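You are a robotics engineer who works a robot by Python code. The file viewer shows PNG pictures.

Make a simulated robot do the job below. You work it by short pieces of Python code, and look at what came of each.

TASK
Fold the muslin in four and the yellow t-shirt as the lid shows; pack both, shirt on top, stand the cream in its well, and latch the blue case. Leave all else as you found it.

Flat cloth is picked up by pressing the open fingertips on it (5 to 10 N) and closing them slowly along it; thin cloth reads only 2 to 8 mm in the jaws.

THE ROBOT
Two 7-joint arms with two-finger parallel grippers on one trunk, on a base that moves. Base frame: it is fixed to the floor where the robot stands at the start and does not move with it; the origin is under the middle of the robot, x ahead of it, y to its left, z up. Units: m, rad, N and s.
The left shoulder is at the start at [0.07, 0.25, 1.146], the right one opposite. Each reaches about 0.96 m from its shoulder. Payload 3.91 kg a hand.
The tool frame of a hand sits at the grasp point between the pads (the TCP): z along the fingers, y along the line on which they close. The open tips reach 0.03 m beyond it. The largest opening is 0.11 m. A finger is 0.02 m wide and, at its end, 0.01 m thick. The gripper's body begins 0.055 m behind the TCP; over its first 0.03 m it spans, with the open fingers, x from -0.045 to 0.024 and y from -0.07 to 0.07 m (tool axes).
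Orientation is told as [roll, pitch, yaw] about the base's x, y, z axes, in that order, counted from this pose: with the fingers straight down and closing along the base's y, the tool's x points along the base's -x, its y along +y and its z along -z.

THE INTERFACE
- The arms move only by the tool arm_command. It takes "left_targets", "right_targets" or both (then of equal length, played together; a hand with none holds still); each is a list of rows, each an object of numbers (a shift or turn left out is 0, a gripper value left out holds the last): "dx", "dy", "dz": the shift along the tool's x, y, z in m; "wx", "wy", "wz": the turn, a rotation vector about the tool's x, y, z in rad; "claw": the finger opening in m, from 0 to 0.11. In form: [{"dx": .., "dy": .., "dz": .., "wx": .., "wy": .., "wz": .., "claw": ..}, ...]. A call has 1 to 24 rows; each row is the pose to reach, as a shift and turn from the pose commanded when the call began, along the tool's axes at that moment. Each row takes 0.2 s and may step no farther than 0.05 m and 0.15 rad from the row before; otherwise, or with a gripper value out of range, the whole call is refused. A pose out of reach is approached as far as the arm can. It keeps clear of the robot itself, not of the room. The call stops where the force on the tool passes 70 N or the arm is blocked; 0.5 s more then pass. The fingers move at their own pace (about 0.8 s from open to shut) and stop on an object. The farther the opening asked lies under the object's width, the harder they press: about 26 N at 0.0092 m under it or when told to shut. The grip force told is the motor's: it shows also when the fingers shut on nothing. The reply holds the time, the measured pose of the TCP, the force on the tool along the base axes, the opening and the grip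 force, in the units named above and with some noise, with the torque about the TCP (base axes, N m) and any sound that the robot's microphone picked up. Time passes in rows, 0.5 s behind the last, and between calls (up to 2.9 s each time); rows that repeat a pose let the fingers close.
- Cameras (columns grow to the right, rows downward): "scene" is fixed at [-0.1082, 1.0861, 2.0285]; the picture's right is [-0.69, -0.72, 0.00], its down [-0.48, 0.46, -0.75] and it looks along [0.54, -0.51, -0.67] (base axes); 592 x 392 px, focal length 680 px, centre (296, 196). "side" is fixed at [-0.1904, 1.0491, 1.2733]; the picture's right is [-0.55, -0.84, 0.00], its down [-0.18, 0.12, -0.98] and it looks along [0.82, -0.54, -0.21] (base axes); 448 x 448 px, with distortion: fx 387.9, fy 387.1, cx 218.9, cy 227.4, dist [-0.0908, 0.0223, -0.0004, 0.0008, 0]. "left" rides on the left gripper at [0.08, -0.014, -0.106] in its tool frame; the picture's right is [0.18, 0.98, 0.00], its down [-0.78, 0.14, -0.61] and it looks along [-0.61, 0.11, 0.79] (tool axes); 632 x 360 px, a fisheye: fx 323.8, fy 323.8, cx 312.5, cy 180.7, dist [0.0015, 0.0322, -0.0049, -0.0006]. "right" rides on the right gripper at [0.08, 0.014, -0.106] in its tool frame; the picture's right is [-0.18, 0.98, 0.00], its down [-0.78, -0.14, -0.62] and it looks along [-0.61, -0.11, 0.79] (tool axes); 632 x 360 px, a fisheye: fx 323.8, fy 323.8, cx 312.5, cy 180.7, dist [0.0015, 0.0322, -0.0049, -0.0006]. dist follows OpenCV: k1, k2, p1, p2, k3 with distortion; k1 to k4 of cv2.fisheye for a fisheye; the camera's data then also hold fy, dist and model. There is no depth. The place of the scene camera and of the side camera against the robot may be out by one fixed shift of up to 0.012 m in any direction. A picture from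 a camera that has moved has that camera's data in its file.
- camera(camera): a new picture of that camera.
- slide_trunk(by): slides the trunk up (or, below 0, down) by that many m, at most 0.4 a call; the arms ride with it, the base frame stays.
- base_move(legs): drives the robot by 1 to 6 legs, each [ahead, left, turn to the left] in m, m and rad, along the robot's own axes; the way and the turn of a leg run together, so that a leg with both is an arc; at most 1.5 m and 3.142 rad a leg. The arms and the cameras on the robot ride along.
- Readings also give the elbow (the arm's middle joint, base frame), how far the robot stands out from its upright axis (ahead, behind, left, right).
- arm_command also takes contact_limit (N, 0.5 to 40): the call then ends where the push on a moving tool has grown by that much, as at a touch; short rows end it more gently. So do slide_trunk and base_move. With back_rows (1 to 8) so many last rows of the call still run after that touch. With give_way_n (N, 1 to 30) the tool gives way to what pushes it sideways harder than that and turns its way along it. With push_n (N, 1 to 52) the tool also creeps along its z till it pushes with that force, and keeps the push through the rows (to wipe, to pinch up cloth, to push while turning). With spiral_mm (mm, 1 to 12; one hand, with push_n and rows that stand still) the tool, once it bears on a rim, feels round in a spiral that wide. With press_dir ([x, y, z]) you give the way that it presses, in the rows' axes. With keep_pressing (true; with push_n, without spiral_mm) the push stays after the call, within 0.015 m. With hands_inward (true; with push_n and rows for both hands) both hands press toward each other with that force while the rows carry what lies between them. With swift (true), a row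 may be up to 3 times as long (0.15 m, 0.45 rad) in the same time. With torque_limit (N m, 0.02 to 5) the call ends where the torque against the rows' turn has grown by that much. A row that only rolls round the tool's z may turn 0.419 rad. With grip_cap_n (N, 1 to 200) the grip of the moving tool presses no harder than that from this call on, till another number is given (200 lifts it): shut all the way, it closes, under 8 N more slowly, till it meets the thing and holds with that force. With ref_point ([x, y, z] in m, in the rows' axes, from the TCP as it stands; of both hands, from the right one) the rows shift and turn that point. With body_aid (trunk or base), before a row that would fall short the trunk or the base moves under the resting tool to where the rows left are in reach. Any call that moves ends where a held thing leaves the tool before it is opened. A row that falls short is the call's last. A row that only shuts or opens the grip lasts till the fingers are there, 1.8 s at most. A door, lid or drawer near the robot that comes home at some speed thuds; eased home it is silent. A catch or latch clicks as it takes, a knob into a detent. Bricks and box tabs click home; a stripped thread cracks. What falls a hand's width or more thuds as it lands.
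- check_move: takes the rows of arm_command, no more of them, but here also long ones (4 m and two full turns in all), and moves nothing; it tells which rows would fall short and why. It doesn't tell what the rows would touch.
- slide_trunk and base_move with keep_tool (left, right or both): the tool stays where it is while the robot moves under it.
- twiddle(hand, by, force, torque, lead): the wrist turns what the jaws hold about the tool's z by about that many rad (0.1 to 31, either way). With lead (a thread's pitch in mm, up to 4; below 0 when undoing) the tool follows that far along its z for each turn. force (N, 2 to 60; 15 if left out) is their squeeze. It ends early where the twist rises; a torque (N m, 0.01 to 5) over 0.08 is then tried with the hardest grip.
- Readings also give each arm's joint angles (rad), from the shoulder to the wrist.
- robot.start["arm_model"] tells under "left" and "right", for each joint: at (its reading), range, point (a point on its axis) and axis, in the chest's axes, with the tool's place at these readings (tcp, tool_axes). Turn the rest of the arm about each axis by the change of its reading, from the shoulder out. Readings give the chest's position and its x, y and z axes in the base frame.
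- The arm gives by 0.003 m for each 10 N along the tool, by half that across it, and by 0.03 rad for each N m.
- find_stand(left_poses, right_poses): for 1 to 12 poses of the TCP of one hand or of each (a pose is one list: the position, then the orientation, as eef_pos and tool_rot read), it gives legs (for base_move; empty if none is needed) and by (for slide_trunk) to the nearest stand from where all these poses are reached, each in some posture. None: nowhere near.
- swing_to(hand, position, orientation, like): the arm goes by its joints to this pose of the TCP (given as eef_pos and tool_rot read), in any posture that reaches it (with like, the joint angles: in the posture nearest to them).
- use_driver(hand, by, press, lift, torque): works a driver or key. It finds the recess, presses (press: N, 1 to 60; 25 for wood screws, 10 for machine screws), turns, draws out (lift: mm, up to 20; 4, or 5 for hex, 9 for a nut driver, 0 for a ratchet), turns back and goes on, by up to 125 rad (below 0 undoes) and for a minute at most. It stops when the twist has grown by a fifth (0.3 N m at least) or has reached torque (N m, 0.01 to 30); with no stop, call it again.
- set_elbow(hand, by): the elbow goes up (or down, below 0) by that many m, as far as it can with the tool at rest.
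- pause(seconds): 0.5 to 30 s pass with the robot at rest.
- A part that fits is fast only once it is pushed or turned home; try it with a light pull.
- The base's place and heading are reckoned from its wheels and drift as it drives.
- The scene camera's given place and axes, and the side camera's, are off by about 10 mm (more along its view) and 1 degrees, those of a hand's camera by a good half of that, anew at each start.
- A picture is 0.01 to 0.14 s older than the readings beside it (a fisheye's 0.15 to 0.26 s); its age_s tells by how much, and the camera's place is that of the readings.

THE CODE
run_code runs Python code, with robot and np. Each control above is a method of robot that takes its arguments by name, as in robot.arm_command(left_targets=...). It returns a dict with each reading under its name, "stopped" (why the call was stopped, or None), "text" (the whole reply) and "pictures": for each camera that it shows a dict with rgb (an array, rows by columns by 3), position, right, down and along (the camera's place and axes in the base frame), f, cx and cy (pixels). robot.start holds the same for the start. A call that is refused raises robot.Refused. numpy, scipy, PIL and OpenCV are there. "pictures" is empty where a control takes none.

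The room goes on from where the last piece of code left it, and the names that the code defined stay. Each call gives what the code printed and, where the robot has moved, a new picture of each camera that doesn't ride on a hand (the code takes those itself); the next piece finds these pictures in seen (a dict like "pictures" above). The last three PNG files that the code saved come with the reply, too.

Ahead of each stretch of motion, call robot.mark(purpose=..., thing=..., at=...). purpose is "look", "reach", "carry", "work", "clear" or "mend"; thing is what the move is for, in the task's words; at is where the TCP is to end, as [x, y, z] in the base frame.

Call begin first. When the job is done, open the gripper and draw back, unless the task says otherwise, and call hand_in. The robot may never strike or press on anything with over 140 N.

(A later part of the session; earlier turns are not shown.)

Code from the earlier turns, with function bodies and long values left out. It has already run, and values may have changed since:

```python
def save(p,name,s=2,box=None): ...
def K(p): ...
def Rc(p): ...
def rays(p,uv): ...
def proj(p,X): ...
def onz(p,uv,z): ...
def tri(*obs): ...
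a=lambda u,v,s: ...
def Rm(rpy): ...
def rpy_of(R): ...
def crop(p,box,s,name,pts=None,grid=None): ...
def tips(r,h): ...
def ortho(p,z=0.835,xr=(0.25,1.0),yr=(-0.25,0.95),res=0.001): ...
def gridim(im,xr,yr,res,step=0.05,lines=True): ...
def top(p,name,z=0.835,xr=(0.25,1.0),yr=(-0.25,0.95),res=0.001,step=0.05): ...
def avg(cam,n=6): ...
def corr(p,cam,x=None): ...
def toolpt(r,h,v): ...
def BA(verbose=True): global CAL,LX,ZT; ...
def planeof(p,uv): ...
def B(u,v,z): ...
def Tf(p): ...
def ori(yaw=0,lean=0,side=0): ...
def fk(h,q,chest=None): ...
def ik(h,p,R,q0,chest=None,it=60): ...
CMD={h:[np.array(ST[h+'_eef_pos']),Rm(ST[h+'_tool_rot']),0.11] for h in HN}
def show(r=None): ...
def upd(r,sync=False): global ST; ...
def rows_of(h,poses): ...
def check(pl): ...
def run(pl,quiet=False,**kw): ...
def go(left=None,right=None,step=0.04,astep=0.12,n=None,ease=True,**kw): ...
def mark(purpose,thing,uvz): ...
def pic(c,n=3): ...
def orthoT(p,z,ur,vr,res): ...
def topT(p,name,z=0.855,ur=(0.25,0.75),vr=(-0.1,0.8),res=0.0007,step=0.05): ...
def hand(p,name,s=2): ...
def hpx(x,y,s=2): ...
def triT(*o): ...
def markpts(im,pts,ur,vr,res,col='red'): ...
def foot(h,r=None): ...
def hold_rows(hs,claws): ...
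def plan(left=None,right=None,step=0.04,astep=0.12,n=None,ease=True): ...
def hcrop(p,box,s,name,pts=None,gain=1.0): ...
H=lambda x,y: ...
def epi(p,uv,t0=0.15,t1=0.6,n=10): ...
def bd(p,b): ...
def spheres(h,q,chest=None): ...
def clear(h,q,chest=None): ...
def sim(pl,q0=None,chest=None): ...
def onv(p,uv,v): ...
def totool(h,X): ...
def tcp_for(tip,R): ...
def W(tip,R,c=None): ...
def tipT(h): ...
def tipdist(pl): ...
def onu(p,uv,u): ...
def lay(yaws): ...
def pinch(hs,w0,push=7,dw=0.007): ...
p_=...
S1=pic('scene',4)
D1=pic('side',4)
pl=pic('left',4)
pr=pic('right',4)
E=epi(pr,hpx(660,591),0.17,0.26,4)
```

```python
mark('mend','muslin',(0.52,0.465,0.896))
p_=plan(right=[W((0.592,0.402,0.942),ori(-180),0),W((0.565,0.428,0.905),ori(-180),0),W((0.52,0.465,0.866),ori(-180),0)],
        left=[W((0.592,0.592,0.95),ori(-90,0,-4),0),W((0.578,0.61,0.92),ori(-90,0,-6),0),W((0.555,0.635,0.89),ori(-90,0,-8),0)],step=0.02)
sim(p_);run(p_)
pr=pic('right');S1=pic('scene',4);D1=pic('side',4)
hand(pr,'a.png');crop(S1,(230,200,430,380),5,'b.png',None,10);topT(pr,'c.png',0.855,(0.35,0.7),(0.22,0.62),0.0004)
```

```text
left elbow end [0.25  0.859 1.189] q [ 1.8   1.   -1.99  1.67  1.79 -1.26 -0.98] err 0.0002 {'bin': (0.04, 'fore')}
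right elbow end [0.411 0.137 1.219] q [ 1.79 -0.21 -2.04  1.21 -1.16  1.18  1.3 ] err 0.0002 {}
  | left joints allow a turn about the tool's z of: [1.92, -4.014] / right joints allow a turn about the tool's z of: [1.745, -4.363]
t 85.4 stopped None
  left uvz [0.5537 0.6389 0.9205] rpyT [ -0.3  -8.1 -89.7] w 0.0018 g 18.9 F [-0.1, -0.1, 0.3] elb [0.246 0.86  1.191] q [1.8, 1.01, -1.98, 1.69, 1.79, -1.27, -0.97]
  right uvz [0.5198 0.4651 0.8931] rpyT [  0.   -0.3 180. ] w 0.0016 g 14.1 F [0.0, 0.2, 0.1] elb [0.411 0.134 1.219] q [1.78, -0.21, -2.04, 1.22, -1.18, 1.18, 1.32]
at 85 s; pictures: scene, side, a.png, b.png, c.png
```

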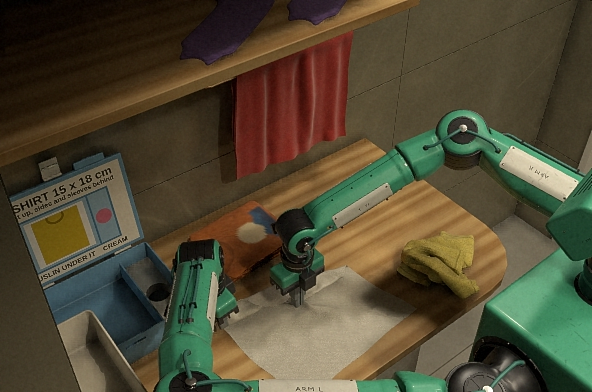

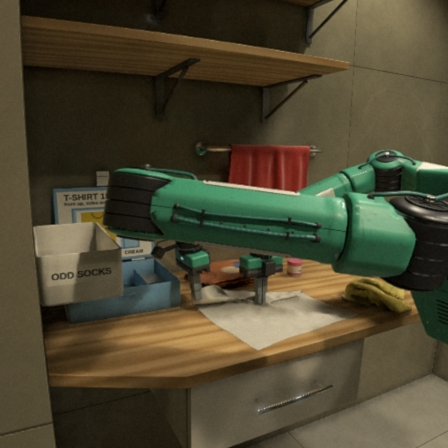

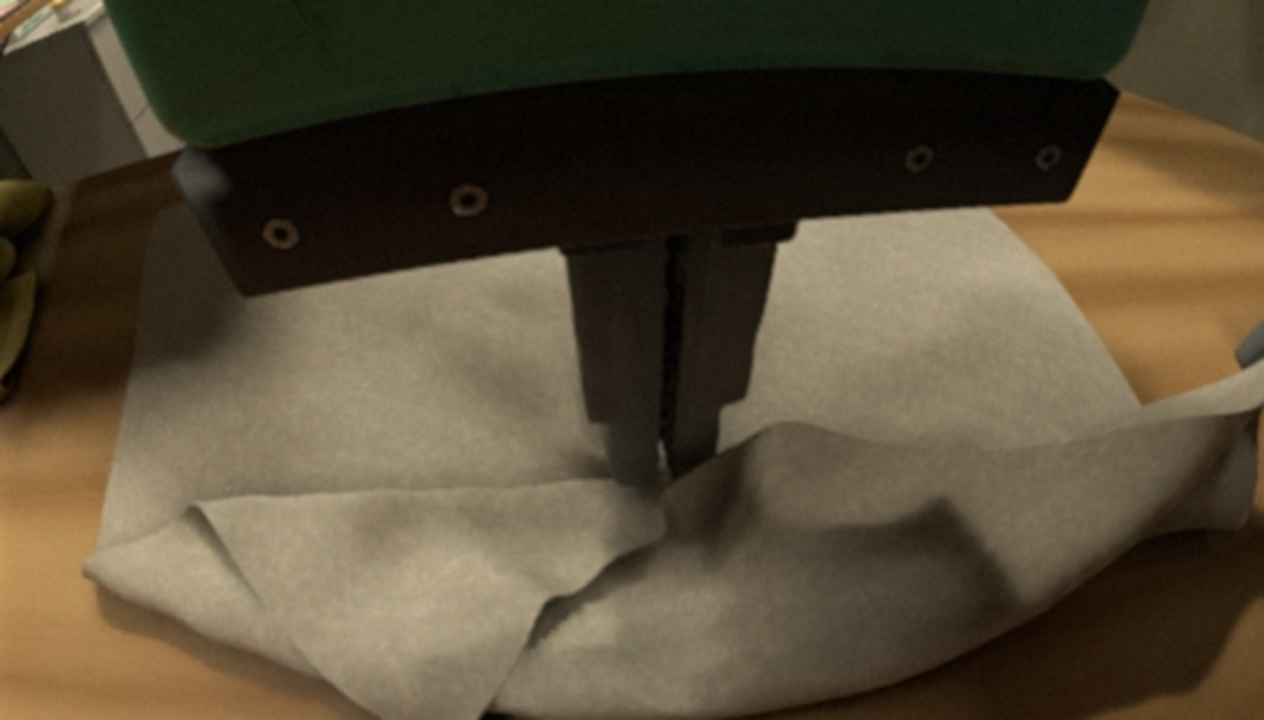

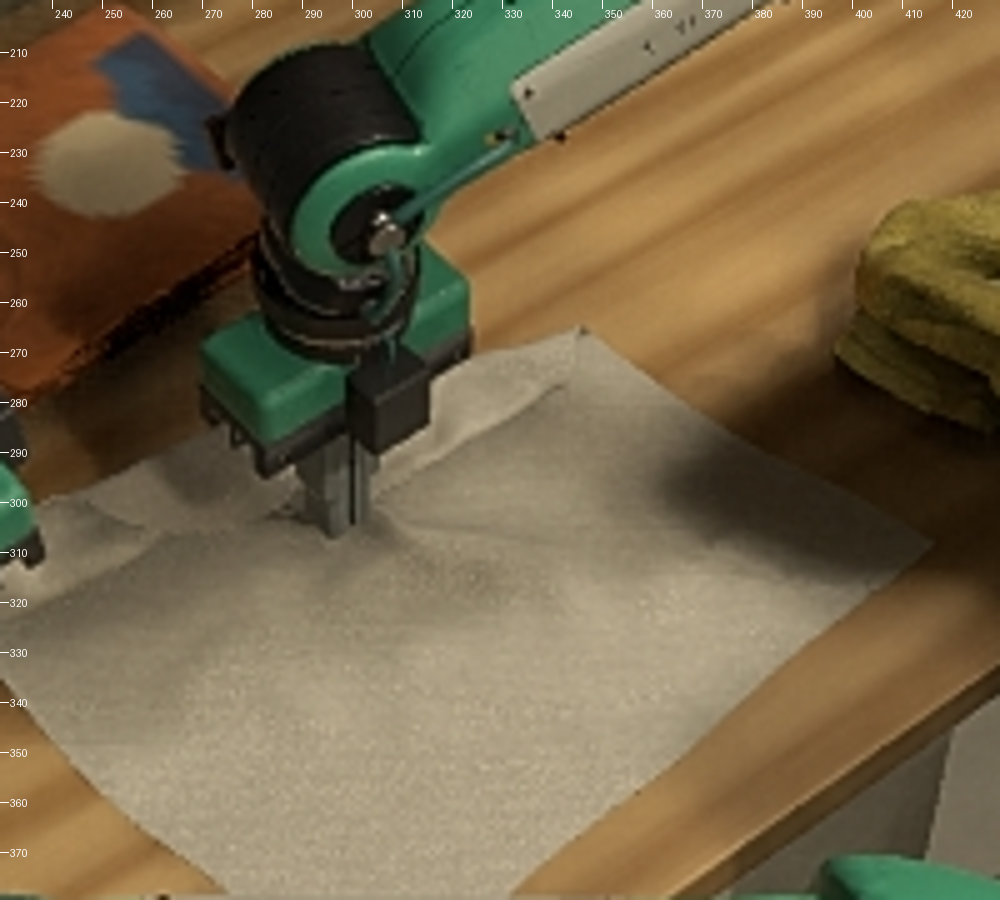

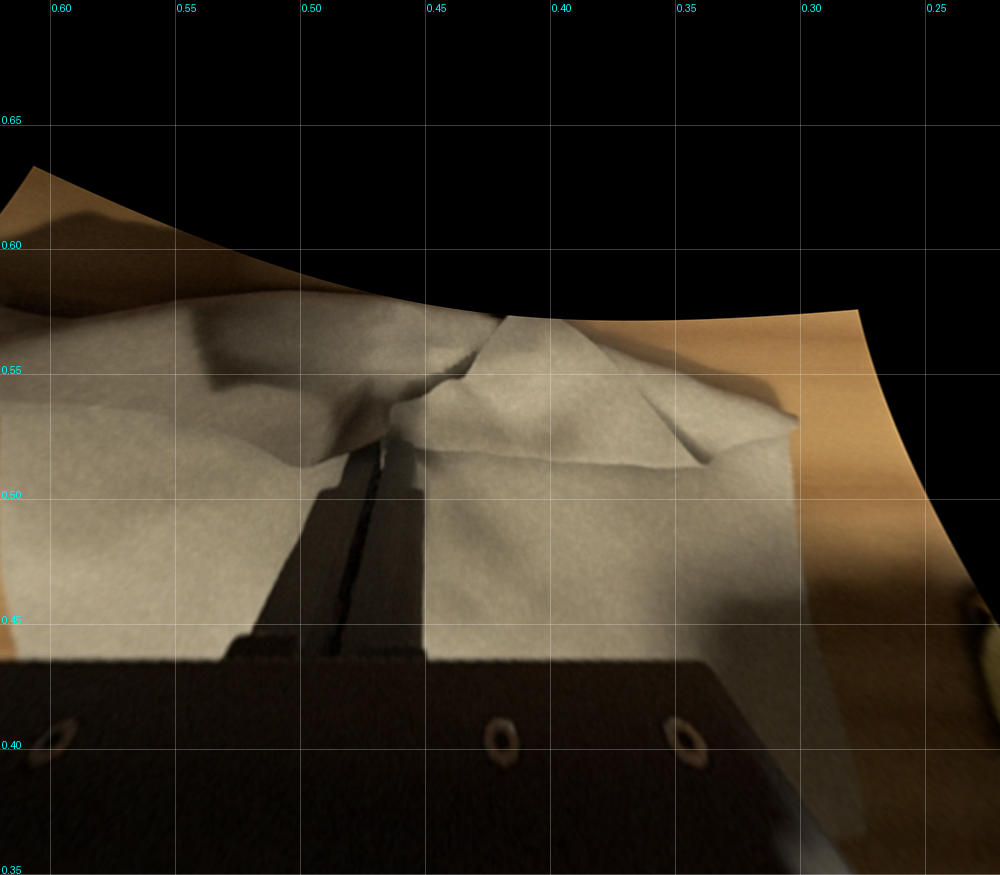

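```python
mark('reach','muslin',(0.58,0.41,0.95))
p_=plan(right=[W((0.521,0.464,0.872),ori(-180),0.03),W((0.535,0.455,0.915),ori(-180),0.04),W((0.58,0.41,0.93),ori(-180),0.046)],step=0.025)
p_['right']=[(CMD['right'][0],CMD['right'][1],0.028)]*2+[(p,R,max(c,0.028)) for p,R,c in p_['right']]
run(p_)
pr=pic('right',4);S1=pic('scene',4);D1=pic('side',4)
hand(pr,'a.png');crop(S1,(230,200,400,350),6,'b.png',None,10);topT(pr,'c.png',0.865,(0.45,0.66),(0.26,0.56),0.0003,0.02)
```

```text
| right joints allow a turn about the tool's z of: [2.094, -4.189]
t 87.7 stopped None
  left uvz [0.5538 0.6389 0.9205] rpyT [ -0.3  -8.1 -89.7] w 0.0018 g 19.2 F [-0.1, 0.1, 0.4] elb [0.246 0.86  1.191] q [1.8, 1.01, -1.98, 1.69, 1.79, -1.27, -0.97]
  right uvz [0.5804 0.4094 0.9561] rpyT [ -0.2  -0.3 179.7] w 0.0456 g 0.0 F [-0.1, -0.1, -0.1] elb [0.415 0.087 1.244] q [1.84, -0.09, -1.99, 1.18, -1.13, 1.28, 1.16]
at 88 s; pictures: scene, side, a.png, b.png, c.png
```

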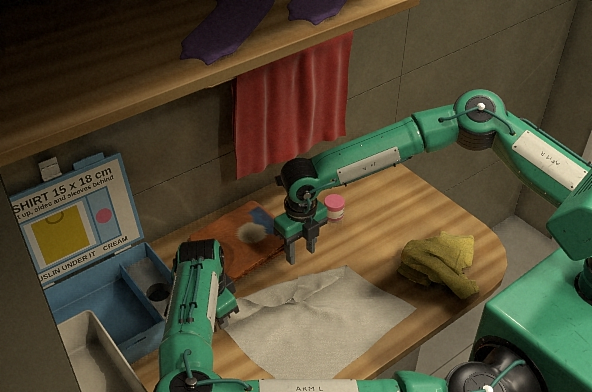

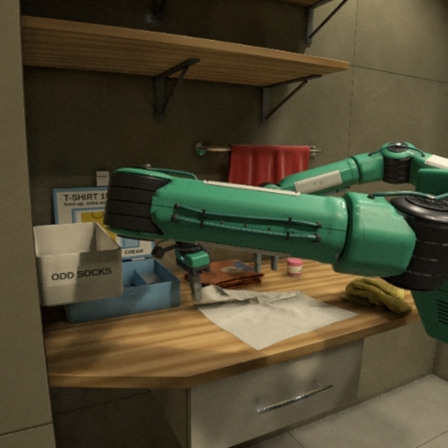

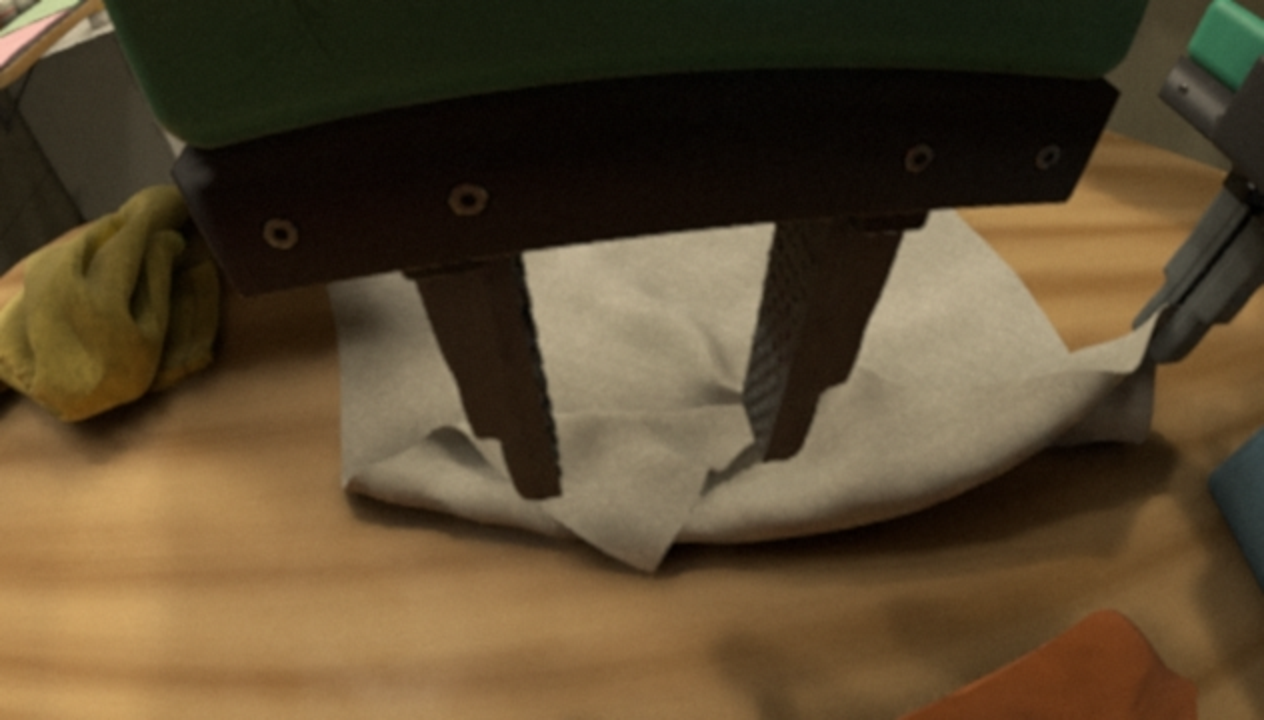

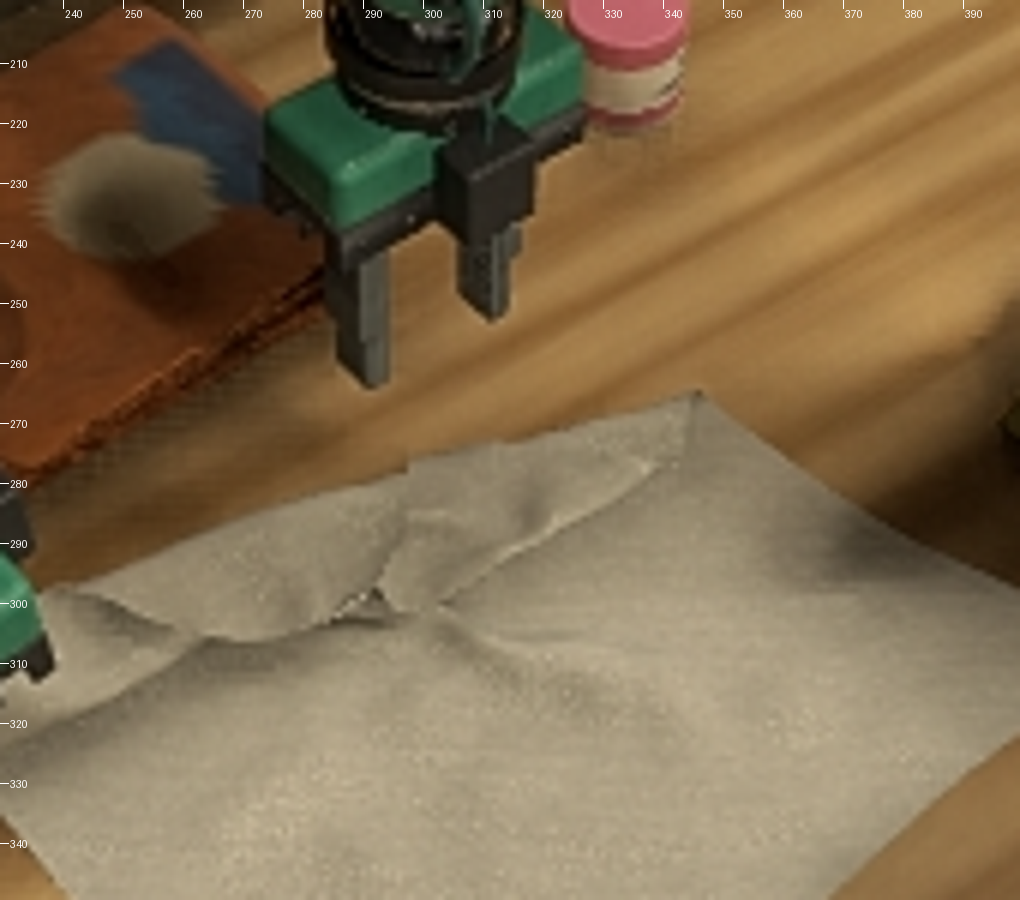

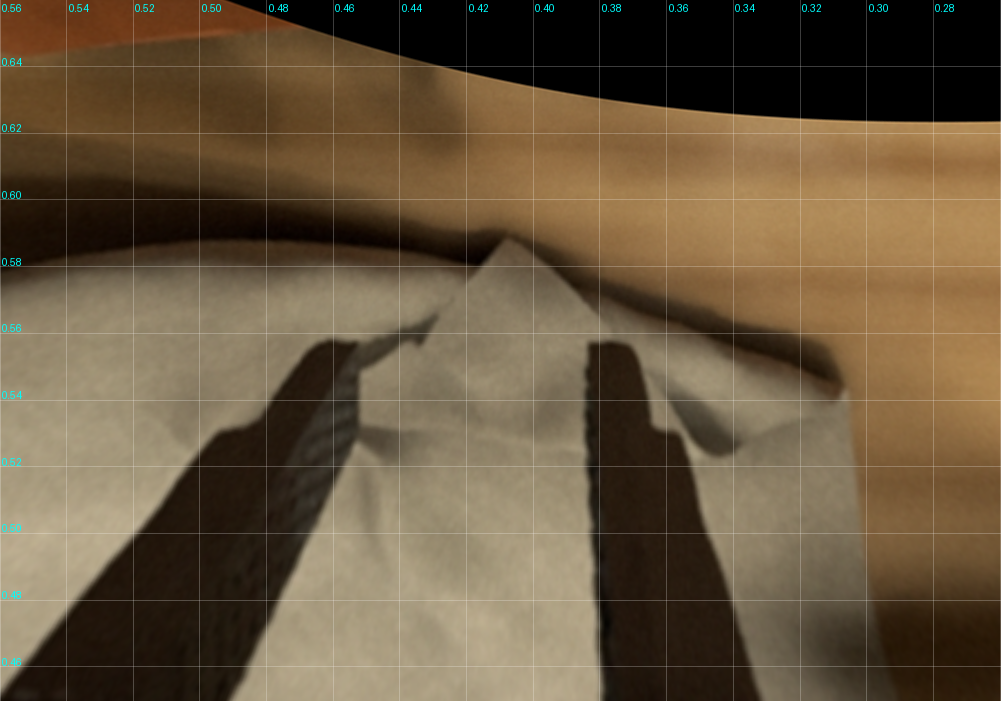

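```python
tipA,e=triT((pr,hpx(653,573)),(S1,(297.7,275.7))); print(tipA,e)
mark('mend','muslin',(0.636,0.30,0.883))
go(right=[W((tipA[0]-0.003,tipA[1],0.89),ori(-180),0.0),W((tipA[0]-0.003,tipA[1],0.858),ori(-180),0.0)],step=0.018,quiet=True)
r=run(hold_rows(['right'],[0,0]),push_n=4)
pr=pic('right',3);hand(pr,'a.png')
```

```text
[0.5857 0.4088 0.8553] [0.0004, 0.0004]
  | right joints allow a turn about the tool's z of: [2.094, -4.189]
  | right joints allow a turn about the tool's z of: [2.094, -4.189]
t 89.8 stopped None
  left uvz [0.5533 0.6391 0.9208] rpyT [ -0.2  -8.1 -89.7] w 0.0018 g 19.5 F [-0.3, 0.0, 0.2] elb [0.246 0.86  1.19 ] q [1.8, 1.01, -1.98, 1.69, 1.79, -1.27, -0.97]
  right uvz [0.5824 0.4087 0.8829] rpyT [ -0.2  -0.3 179.7] w 0.0 g 18.5 F [-0.3, 0.6, 1.8] elb [0.421 0.097 1.205] q [1.75, -0.12, -2.06, 1.14, -1.17, 1.19, 1.16]
at 90 s; pictures: scene, side, a.png
```

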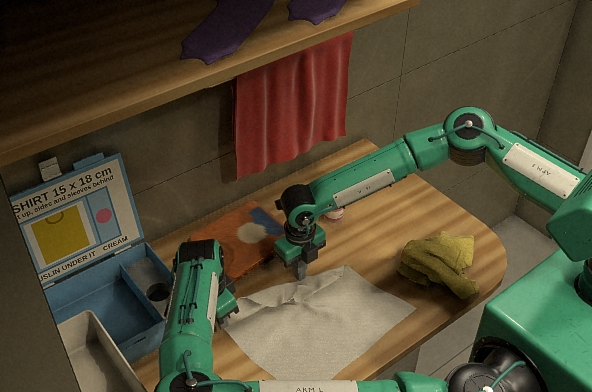

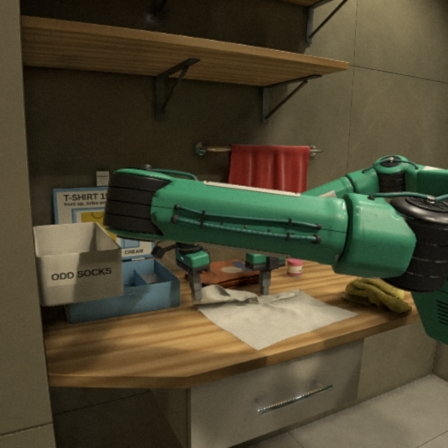

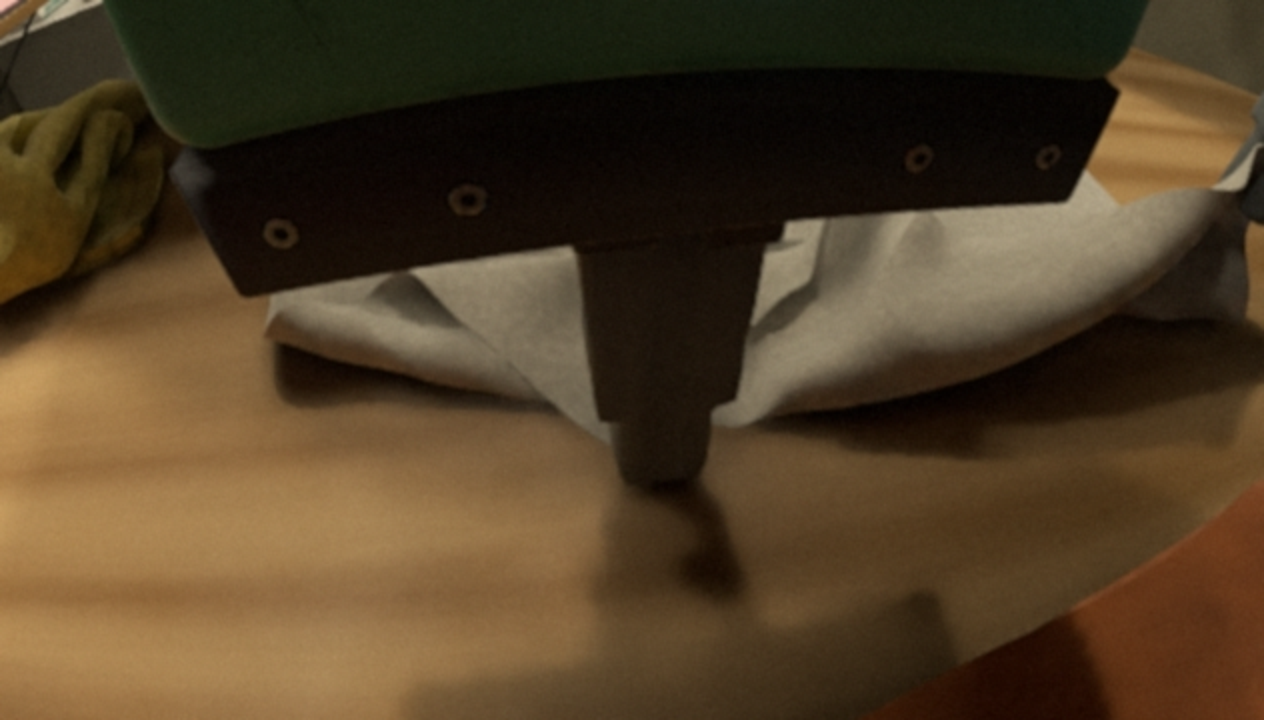

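```python
zt=tipT('right')[2]; print(zt)
p_=plan(right=[W((0.584,0.407,zt-0.001),ori(-180),0),W((0.615,0.365,zt-0.0012),ori(-180),0),W((0.636,0.305,zt-0.0012),ori(-180),0)],
        left=[W((0.558,0.632,0.89),ori(-90,0,-8),0),W((0.595,0.612,0.88),ori(-90,0,-8),0),W((0.63,0.60,0.872),ori(-90,0,-8),0)],step=0.016)
print(tipdist(p_));sim(p_);run(p_)
pr=pic('right',4);S1=pic('scene',4);D1=pic('side',4)
hand(pr,'a.png');topT(S1,'c.png',0.854,(0.25,0.75),(0.1,0.75),0.0006)
```

```text
0.8529006149958988
[0.229 0.231 0.237 0.246 0.256 0.267 0.278 0.287 0.296]
left elbow end [0.315 0.805 1.18 ] q [ 1.71  0.79 -1.95  1.4   1.84 -1.25 -1.05] err 0.0002 {'bin': (0.03, 'elbow')}
right elbow end [0.428 0.028 1.202] q [ 1.74  0.06 -2.09  1.15 -1.19  1.19  0.98] err 0.0002 {}
  | left joints allow a turn about the tool's z of: [1.92, -4.189] / right joints allow a turn about the tool's z of: [2.094, -4.014]
t 92.1 stopped None
  left uvz [0.6296 0.6035 0.9018] rpyT [  0.3  -8.1 -90.3] w 0.0018 g 19.7 F [-0.3, 0.0, 0.3] elb [0.311 0.807 1.181] q [1.73, 0.81, -1.95, 1.43, 1.84, -1.24, -1.04]
  right uvz [0.6358 0.3054 0.8827] rpyT [   0.1    0.  -179.8] w 0.0 g 19.0 F [0.2, 0.8, 3.6] elb [0.427 0.023 1.204] q [1.75, 0.07, -2.08, 1.17, -1.2, 1.19, 1.0]
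at 92 s; pictures: scene, side, a.png, c.png
```

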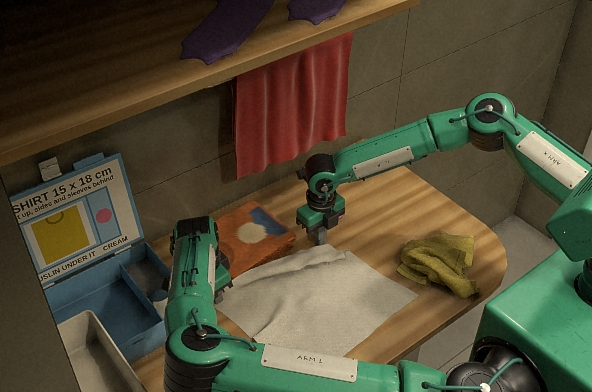

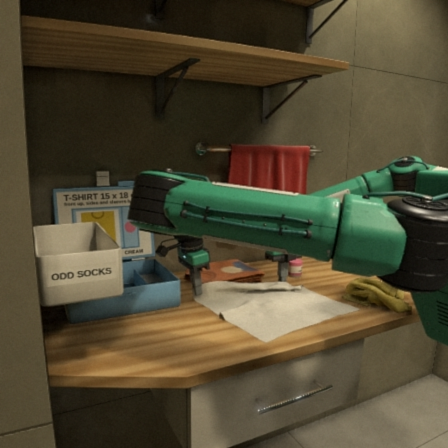

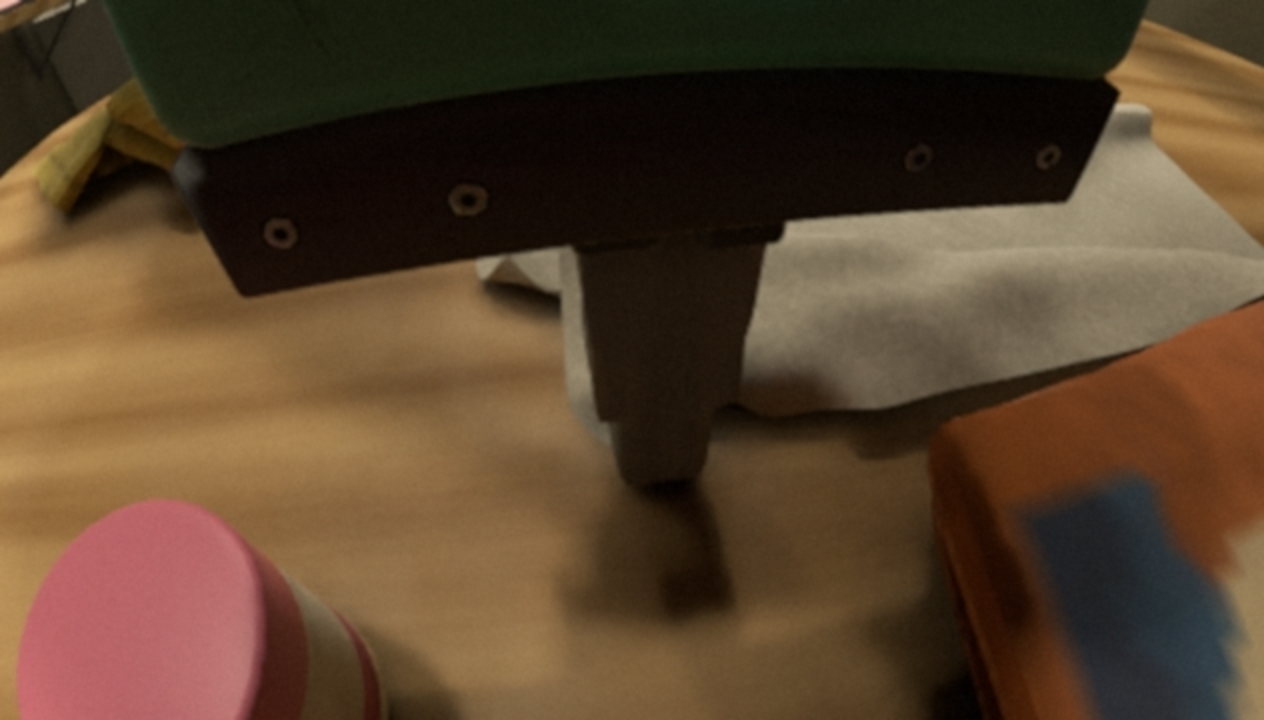

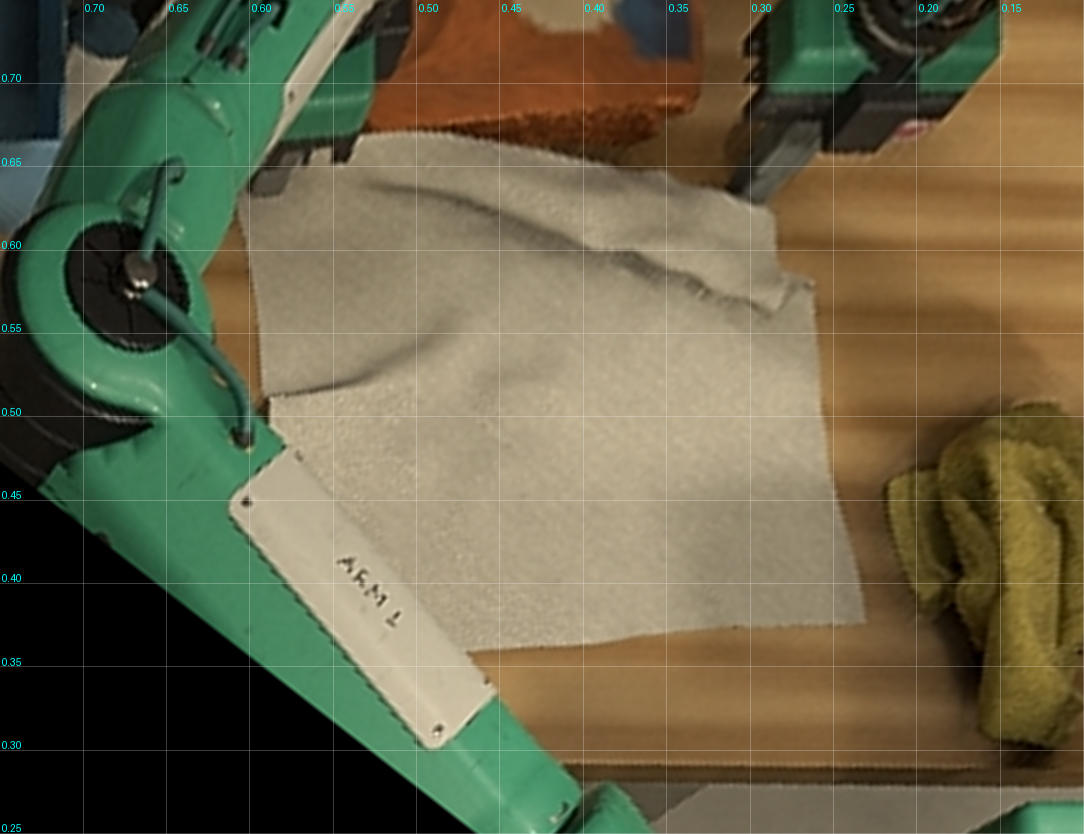

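```python
mark('reach','muslin',(0.62,0.33,0.885))
go(right=[W((0.636,0.306,0.868),ori(-180),0.0),W((0.622,0.328,0.885),ori(-180),0.044)],step=0.015,n=5,quiet=True)
pr=pic('right',4);S1=pic('scene',4)
ur,vr=(0.52,0.68),(0.24,0.44)
hand(pr,'a.png');markpts(topT(pr,None,0.855,ur,vr,0.0002,0.02),foot('right'),ur,vr,0.0002).save('b.png')
markpts(topT(S1,None,0.855,ur,vr,0.0002,0.02),foot('right'),ur,vr,0.0002).save('c.png')
```

```text
| right joints allow a turn about the tool's z of: [2.094, -4.014]
at 94 s; pictures: scene, side, a.png, b.png, c.png
```

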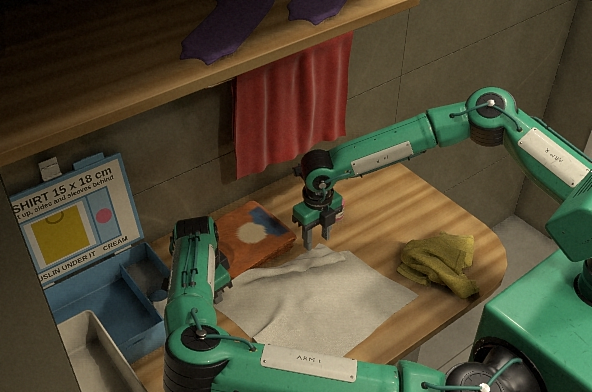

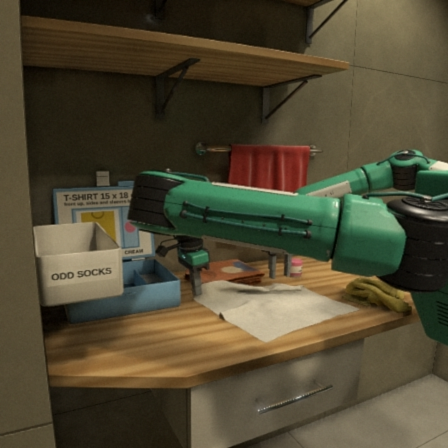

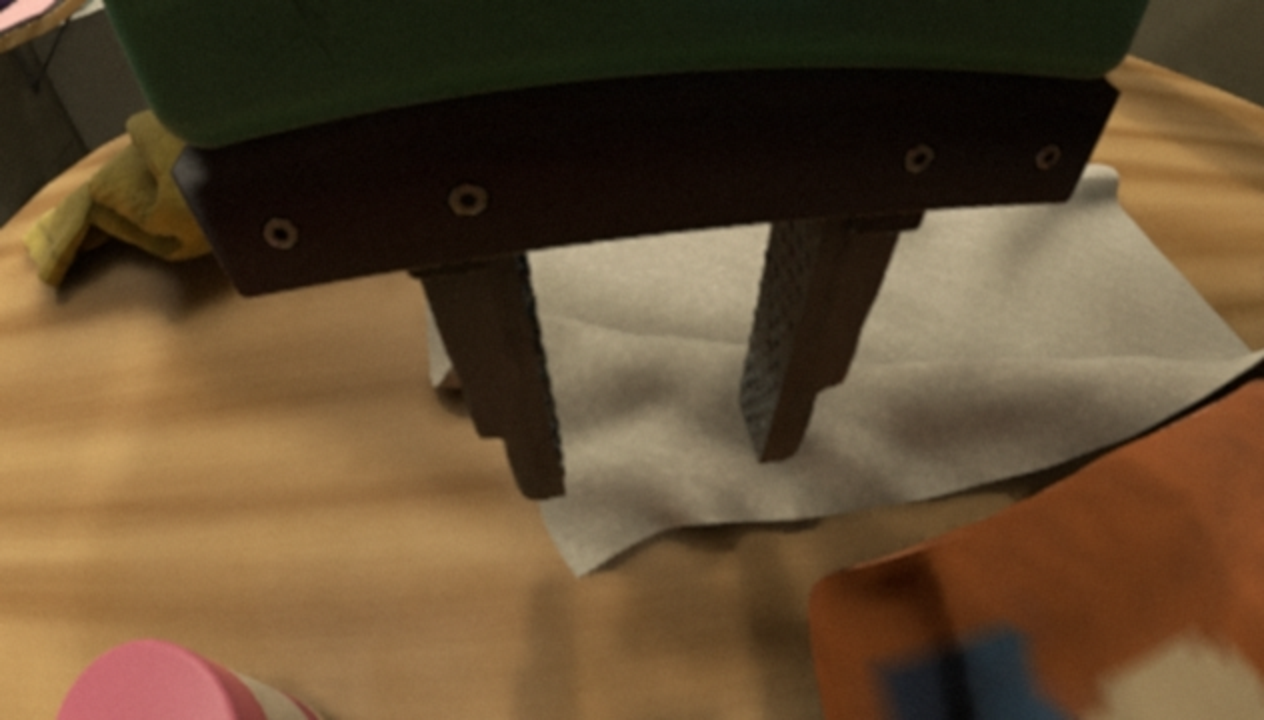

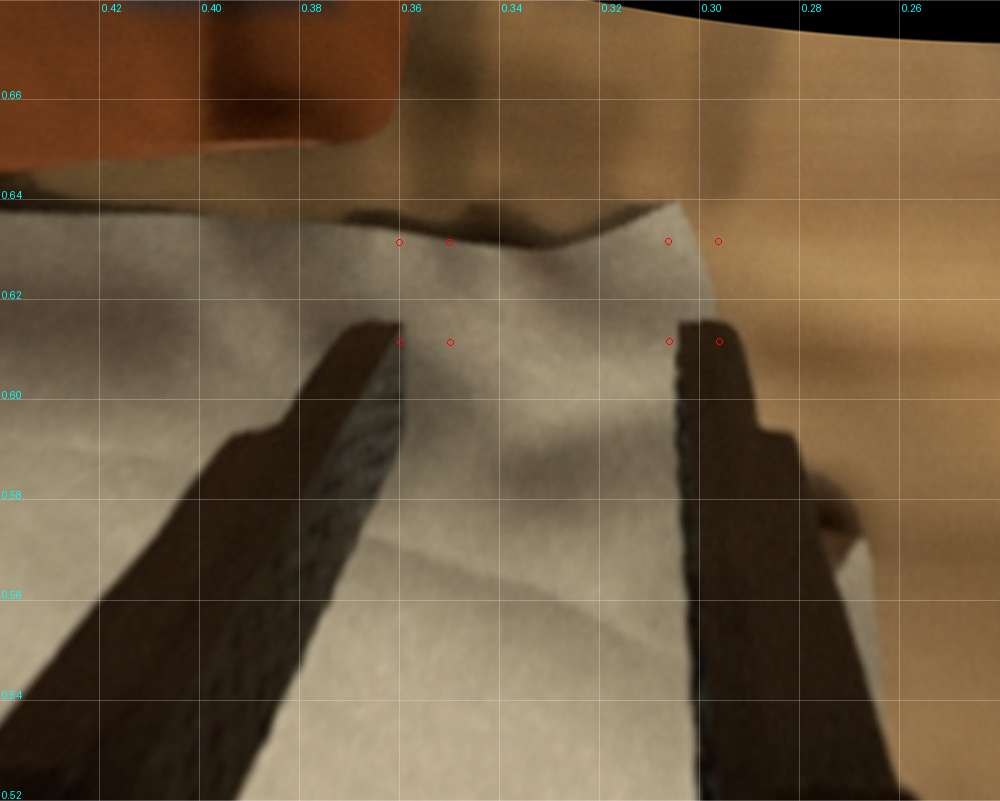

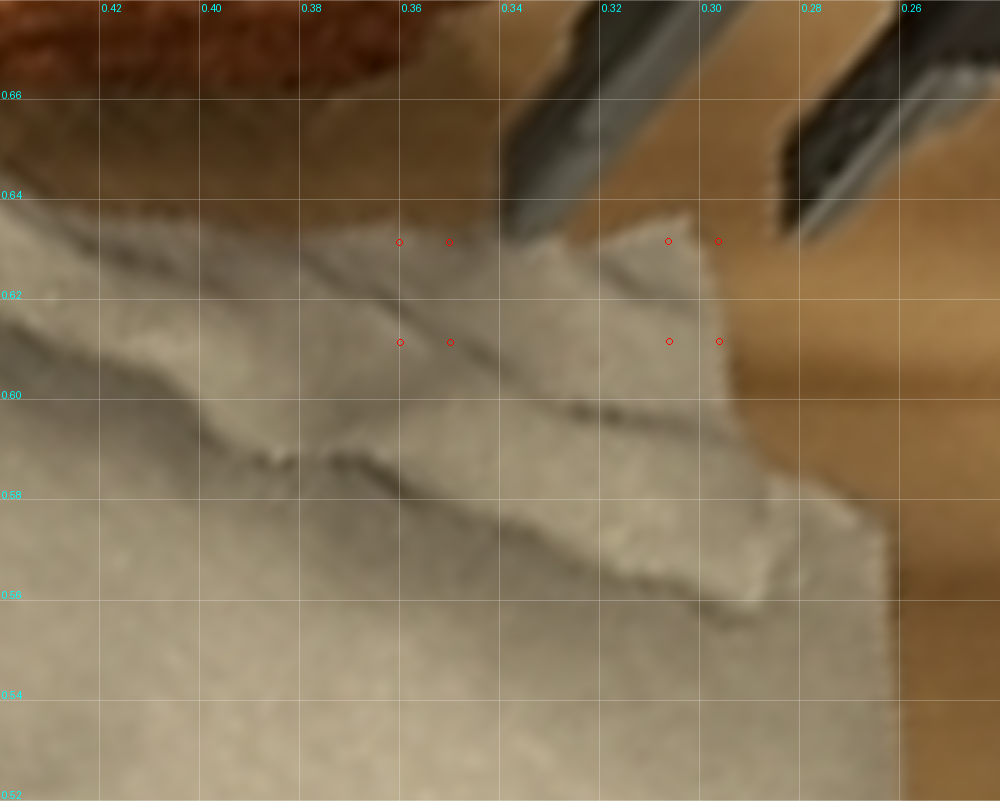

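```python
go(right=[W((0.626,0.331,0.859),ori(-180),0.043)],step=0.015,quiet=True)
pinch(['right'],0.043,push=6)
pr=pic('right',3);hand(pr,'a.png')
```

```text
| right joints allow a turn about the tool's z of: [2.094, -4.014]
  | right joints allow a turn about the tool's z of: [2.094, -4.014]
t 101.8 stopped None
  left uvz [0.63   0.6036 0.9013] rpyT [  0.4  -8.1 -90.3] w 0.0018 g 19.3 F [-0.3, -1.1, -0.1] elb [0.311 0.807 1.182] q [1.72, 0.8, -1.95, 1.43, 1.84, -1.24, -1.04]
  right uvz [0.6265 0.3318 0.8831] rpyT [  -0.3    0.2 -179.8] w 0.0068 g 3.8 F [-0.2, 1.5, 6.2] elb [0.427 0.042 1.206] q [1.75, 0.02, -2.08, 1.16, -1.18, 1.18, 1.03]
at 102 s; pictures: scene, side, a.png
```

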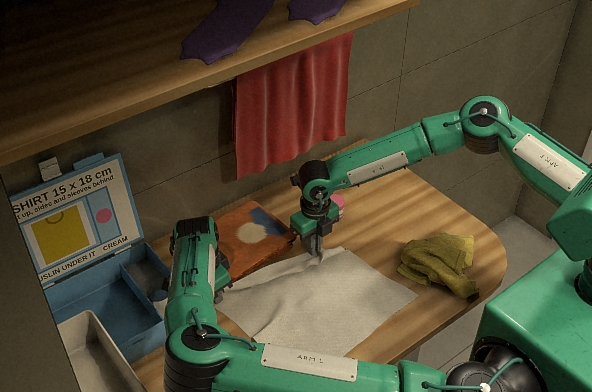

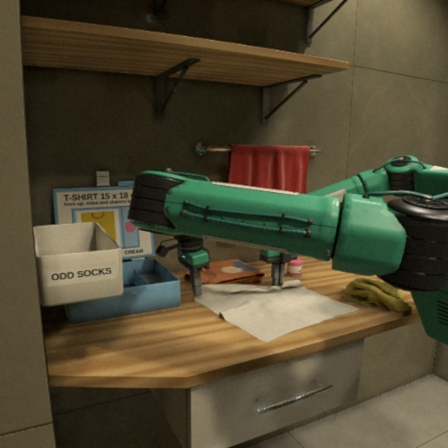

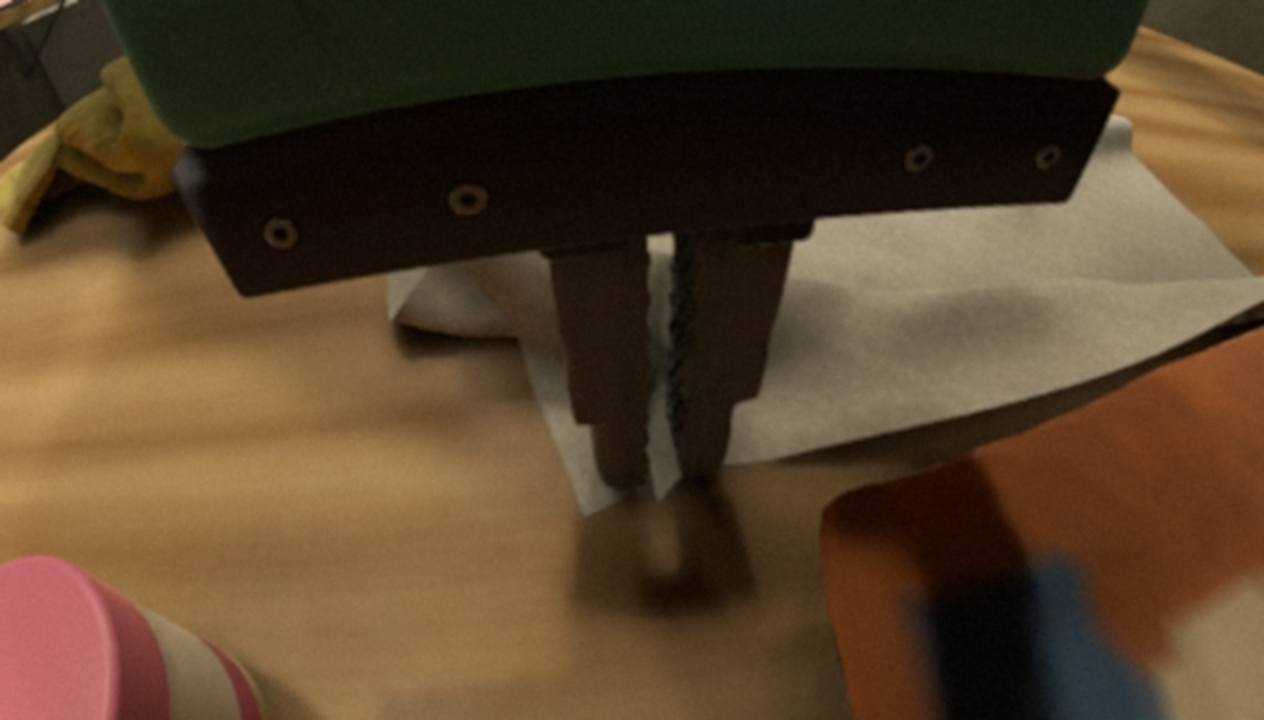

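```python
D1=pic('side',4);S1=pic('scene',4)
print('B',Tf(onz(D1,[(266,341.5)],0.853)),'C',Tf(onz(D1,[(358.5,308.5)],0.853)),Tf(onz(S1,[(417.5,296)],0.853)))
mark('work','muslin',(0.55,0.295,1.05))
pts=[(0.62,0.33,0.875),(0.53,0.30,1.01),(0.445,0.286,1.112),(0.49,0.289,1.08),(0.555,0.295,1.018)]
p_=plan(right=[W(p,ori(-180,l),0) for p,l in zip(pts,[0,5,12,14,16])],
        left=[W((p[0]-du,p[1]+0.262,p[2]+dz),ori(-90,0,-6),0) for p,du,dz in zip(pts,[-0.002,0.01,0.015,0.015,0.015],[0.012,0.002,-0.004,-0.004,-0.004])],step=0.028)
print(tipdist(p_));check(p_);sim(p_);run(p_)
pr=pic('right',4);pl=pic('left',4);S1=pic('scene',4);D1=pic('side',4)
hand(pr,'a.png');hand(pl,'b.png');crop(D1,(170,200,400,370),5,'c.png',None,10)
```

```text
B [[0.3404 0.561  0.853 ]] C [[0.38   0.2318 0.853 ]] [[0.3763 0.2337 0.853 ]]
[0.263 0.261 0.259 0.259 0.259 0.26  0.261 0.262 0.262 0.262 0.262 0.262
 0.262 0.262 0.262 0.262 0.262 0.262 0.262]
check: every row is in reach
left elbow end [0.269 0.832 1.246] q [ 1.99  0.89 -1.91  1.76  1.9  -1.45 -0.78] err 0.0001 {'bin': (0.039, 'elbow')}
right elbow end [ 0.37  -0.032  1.351] q [ 2.14  0.21 -2.05  1.7  -1.31  1.14  1.37] err 0.0002 {}
  | left joints allow a turn about the tool's z of: [2.269, -4.014] / right joints allow a turn about the tool's z of: [1.92, -4.363]
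t 106.1 stopped None
  left uvz [0.5409 0.5606 1.0439] rpyT [ -0.4  -6.  -89.7] w 0.0018 g 19.1 F [-0.1, -0.3, 0.2] elb [0.266 0.832 1.249] q [2.0, 0.9, -1.91, 1.76, 1.9, -1.45, -0.77]
  right uvz [0.5464 0.295  1.0439] rpyT [   0.4   15.8 -180. ] w 0.0018 g 25.8 F [0.4, 0.5, -0.2] elb [ 0.37  -0.034  1.35 ] q [2.14, 0.21, -2.04, 1.71, -1.33, 1.15, 1.39]
at 106 s; pictures: scene, side, a.png, b.png, c.png
```

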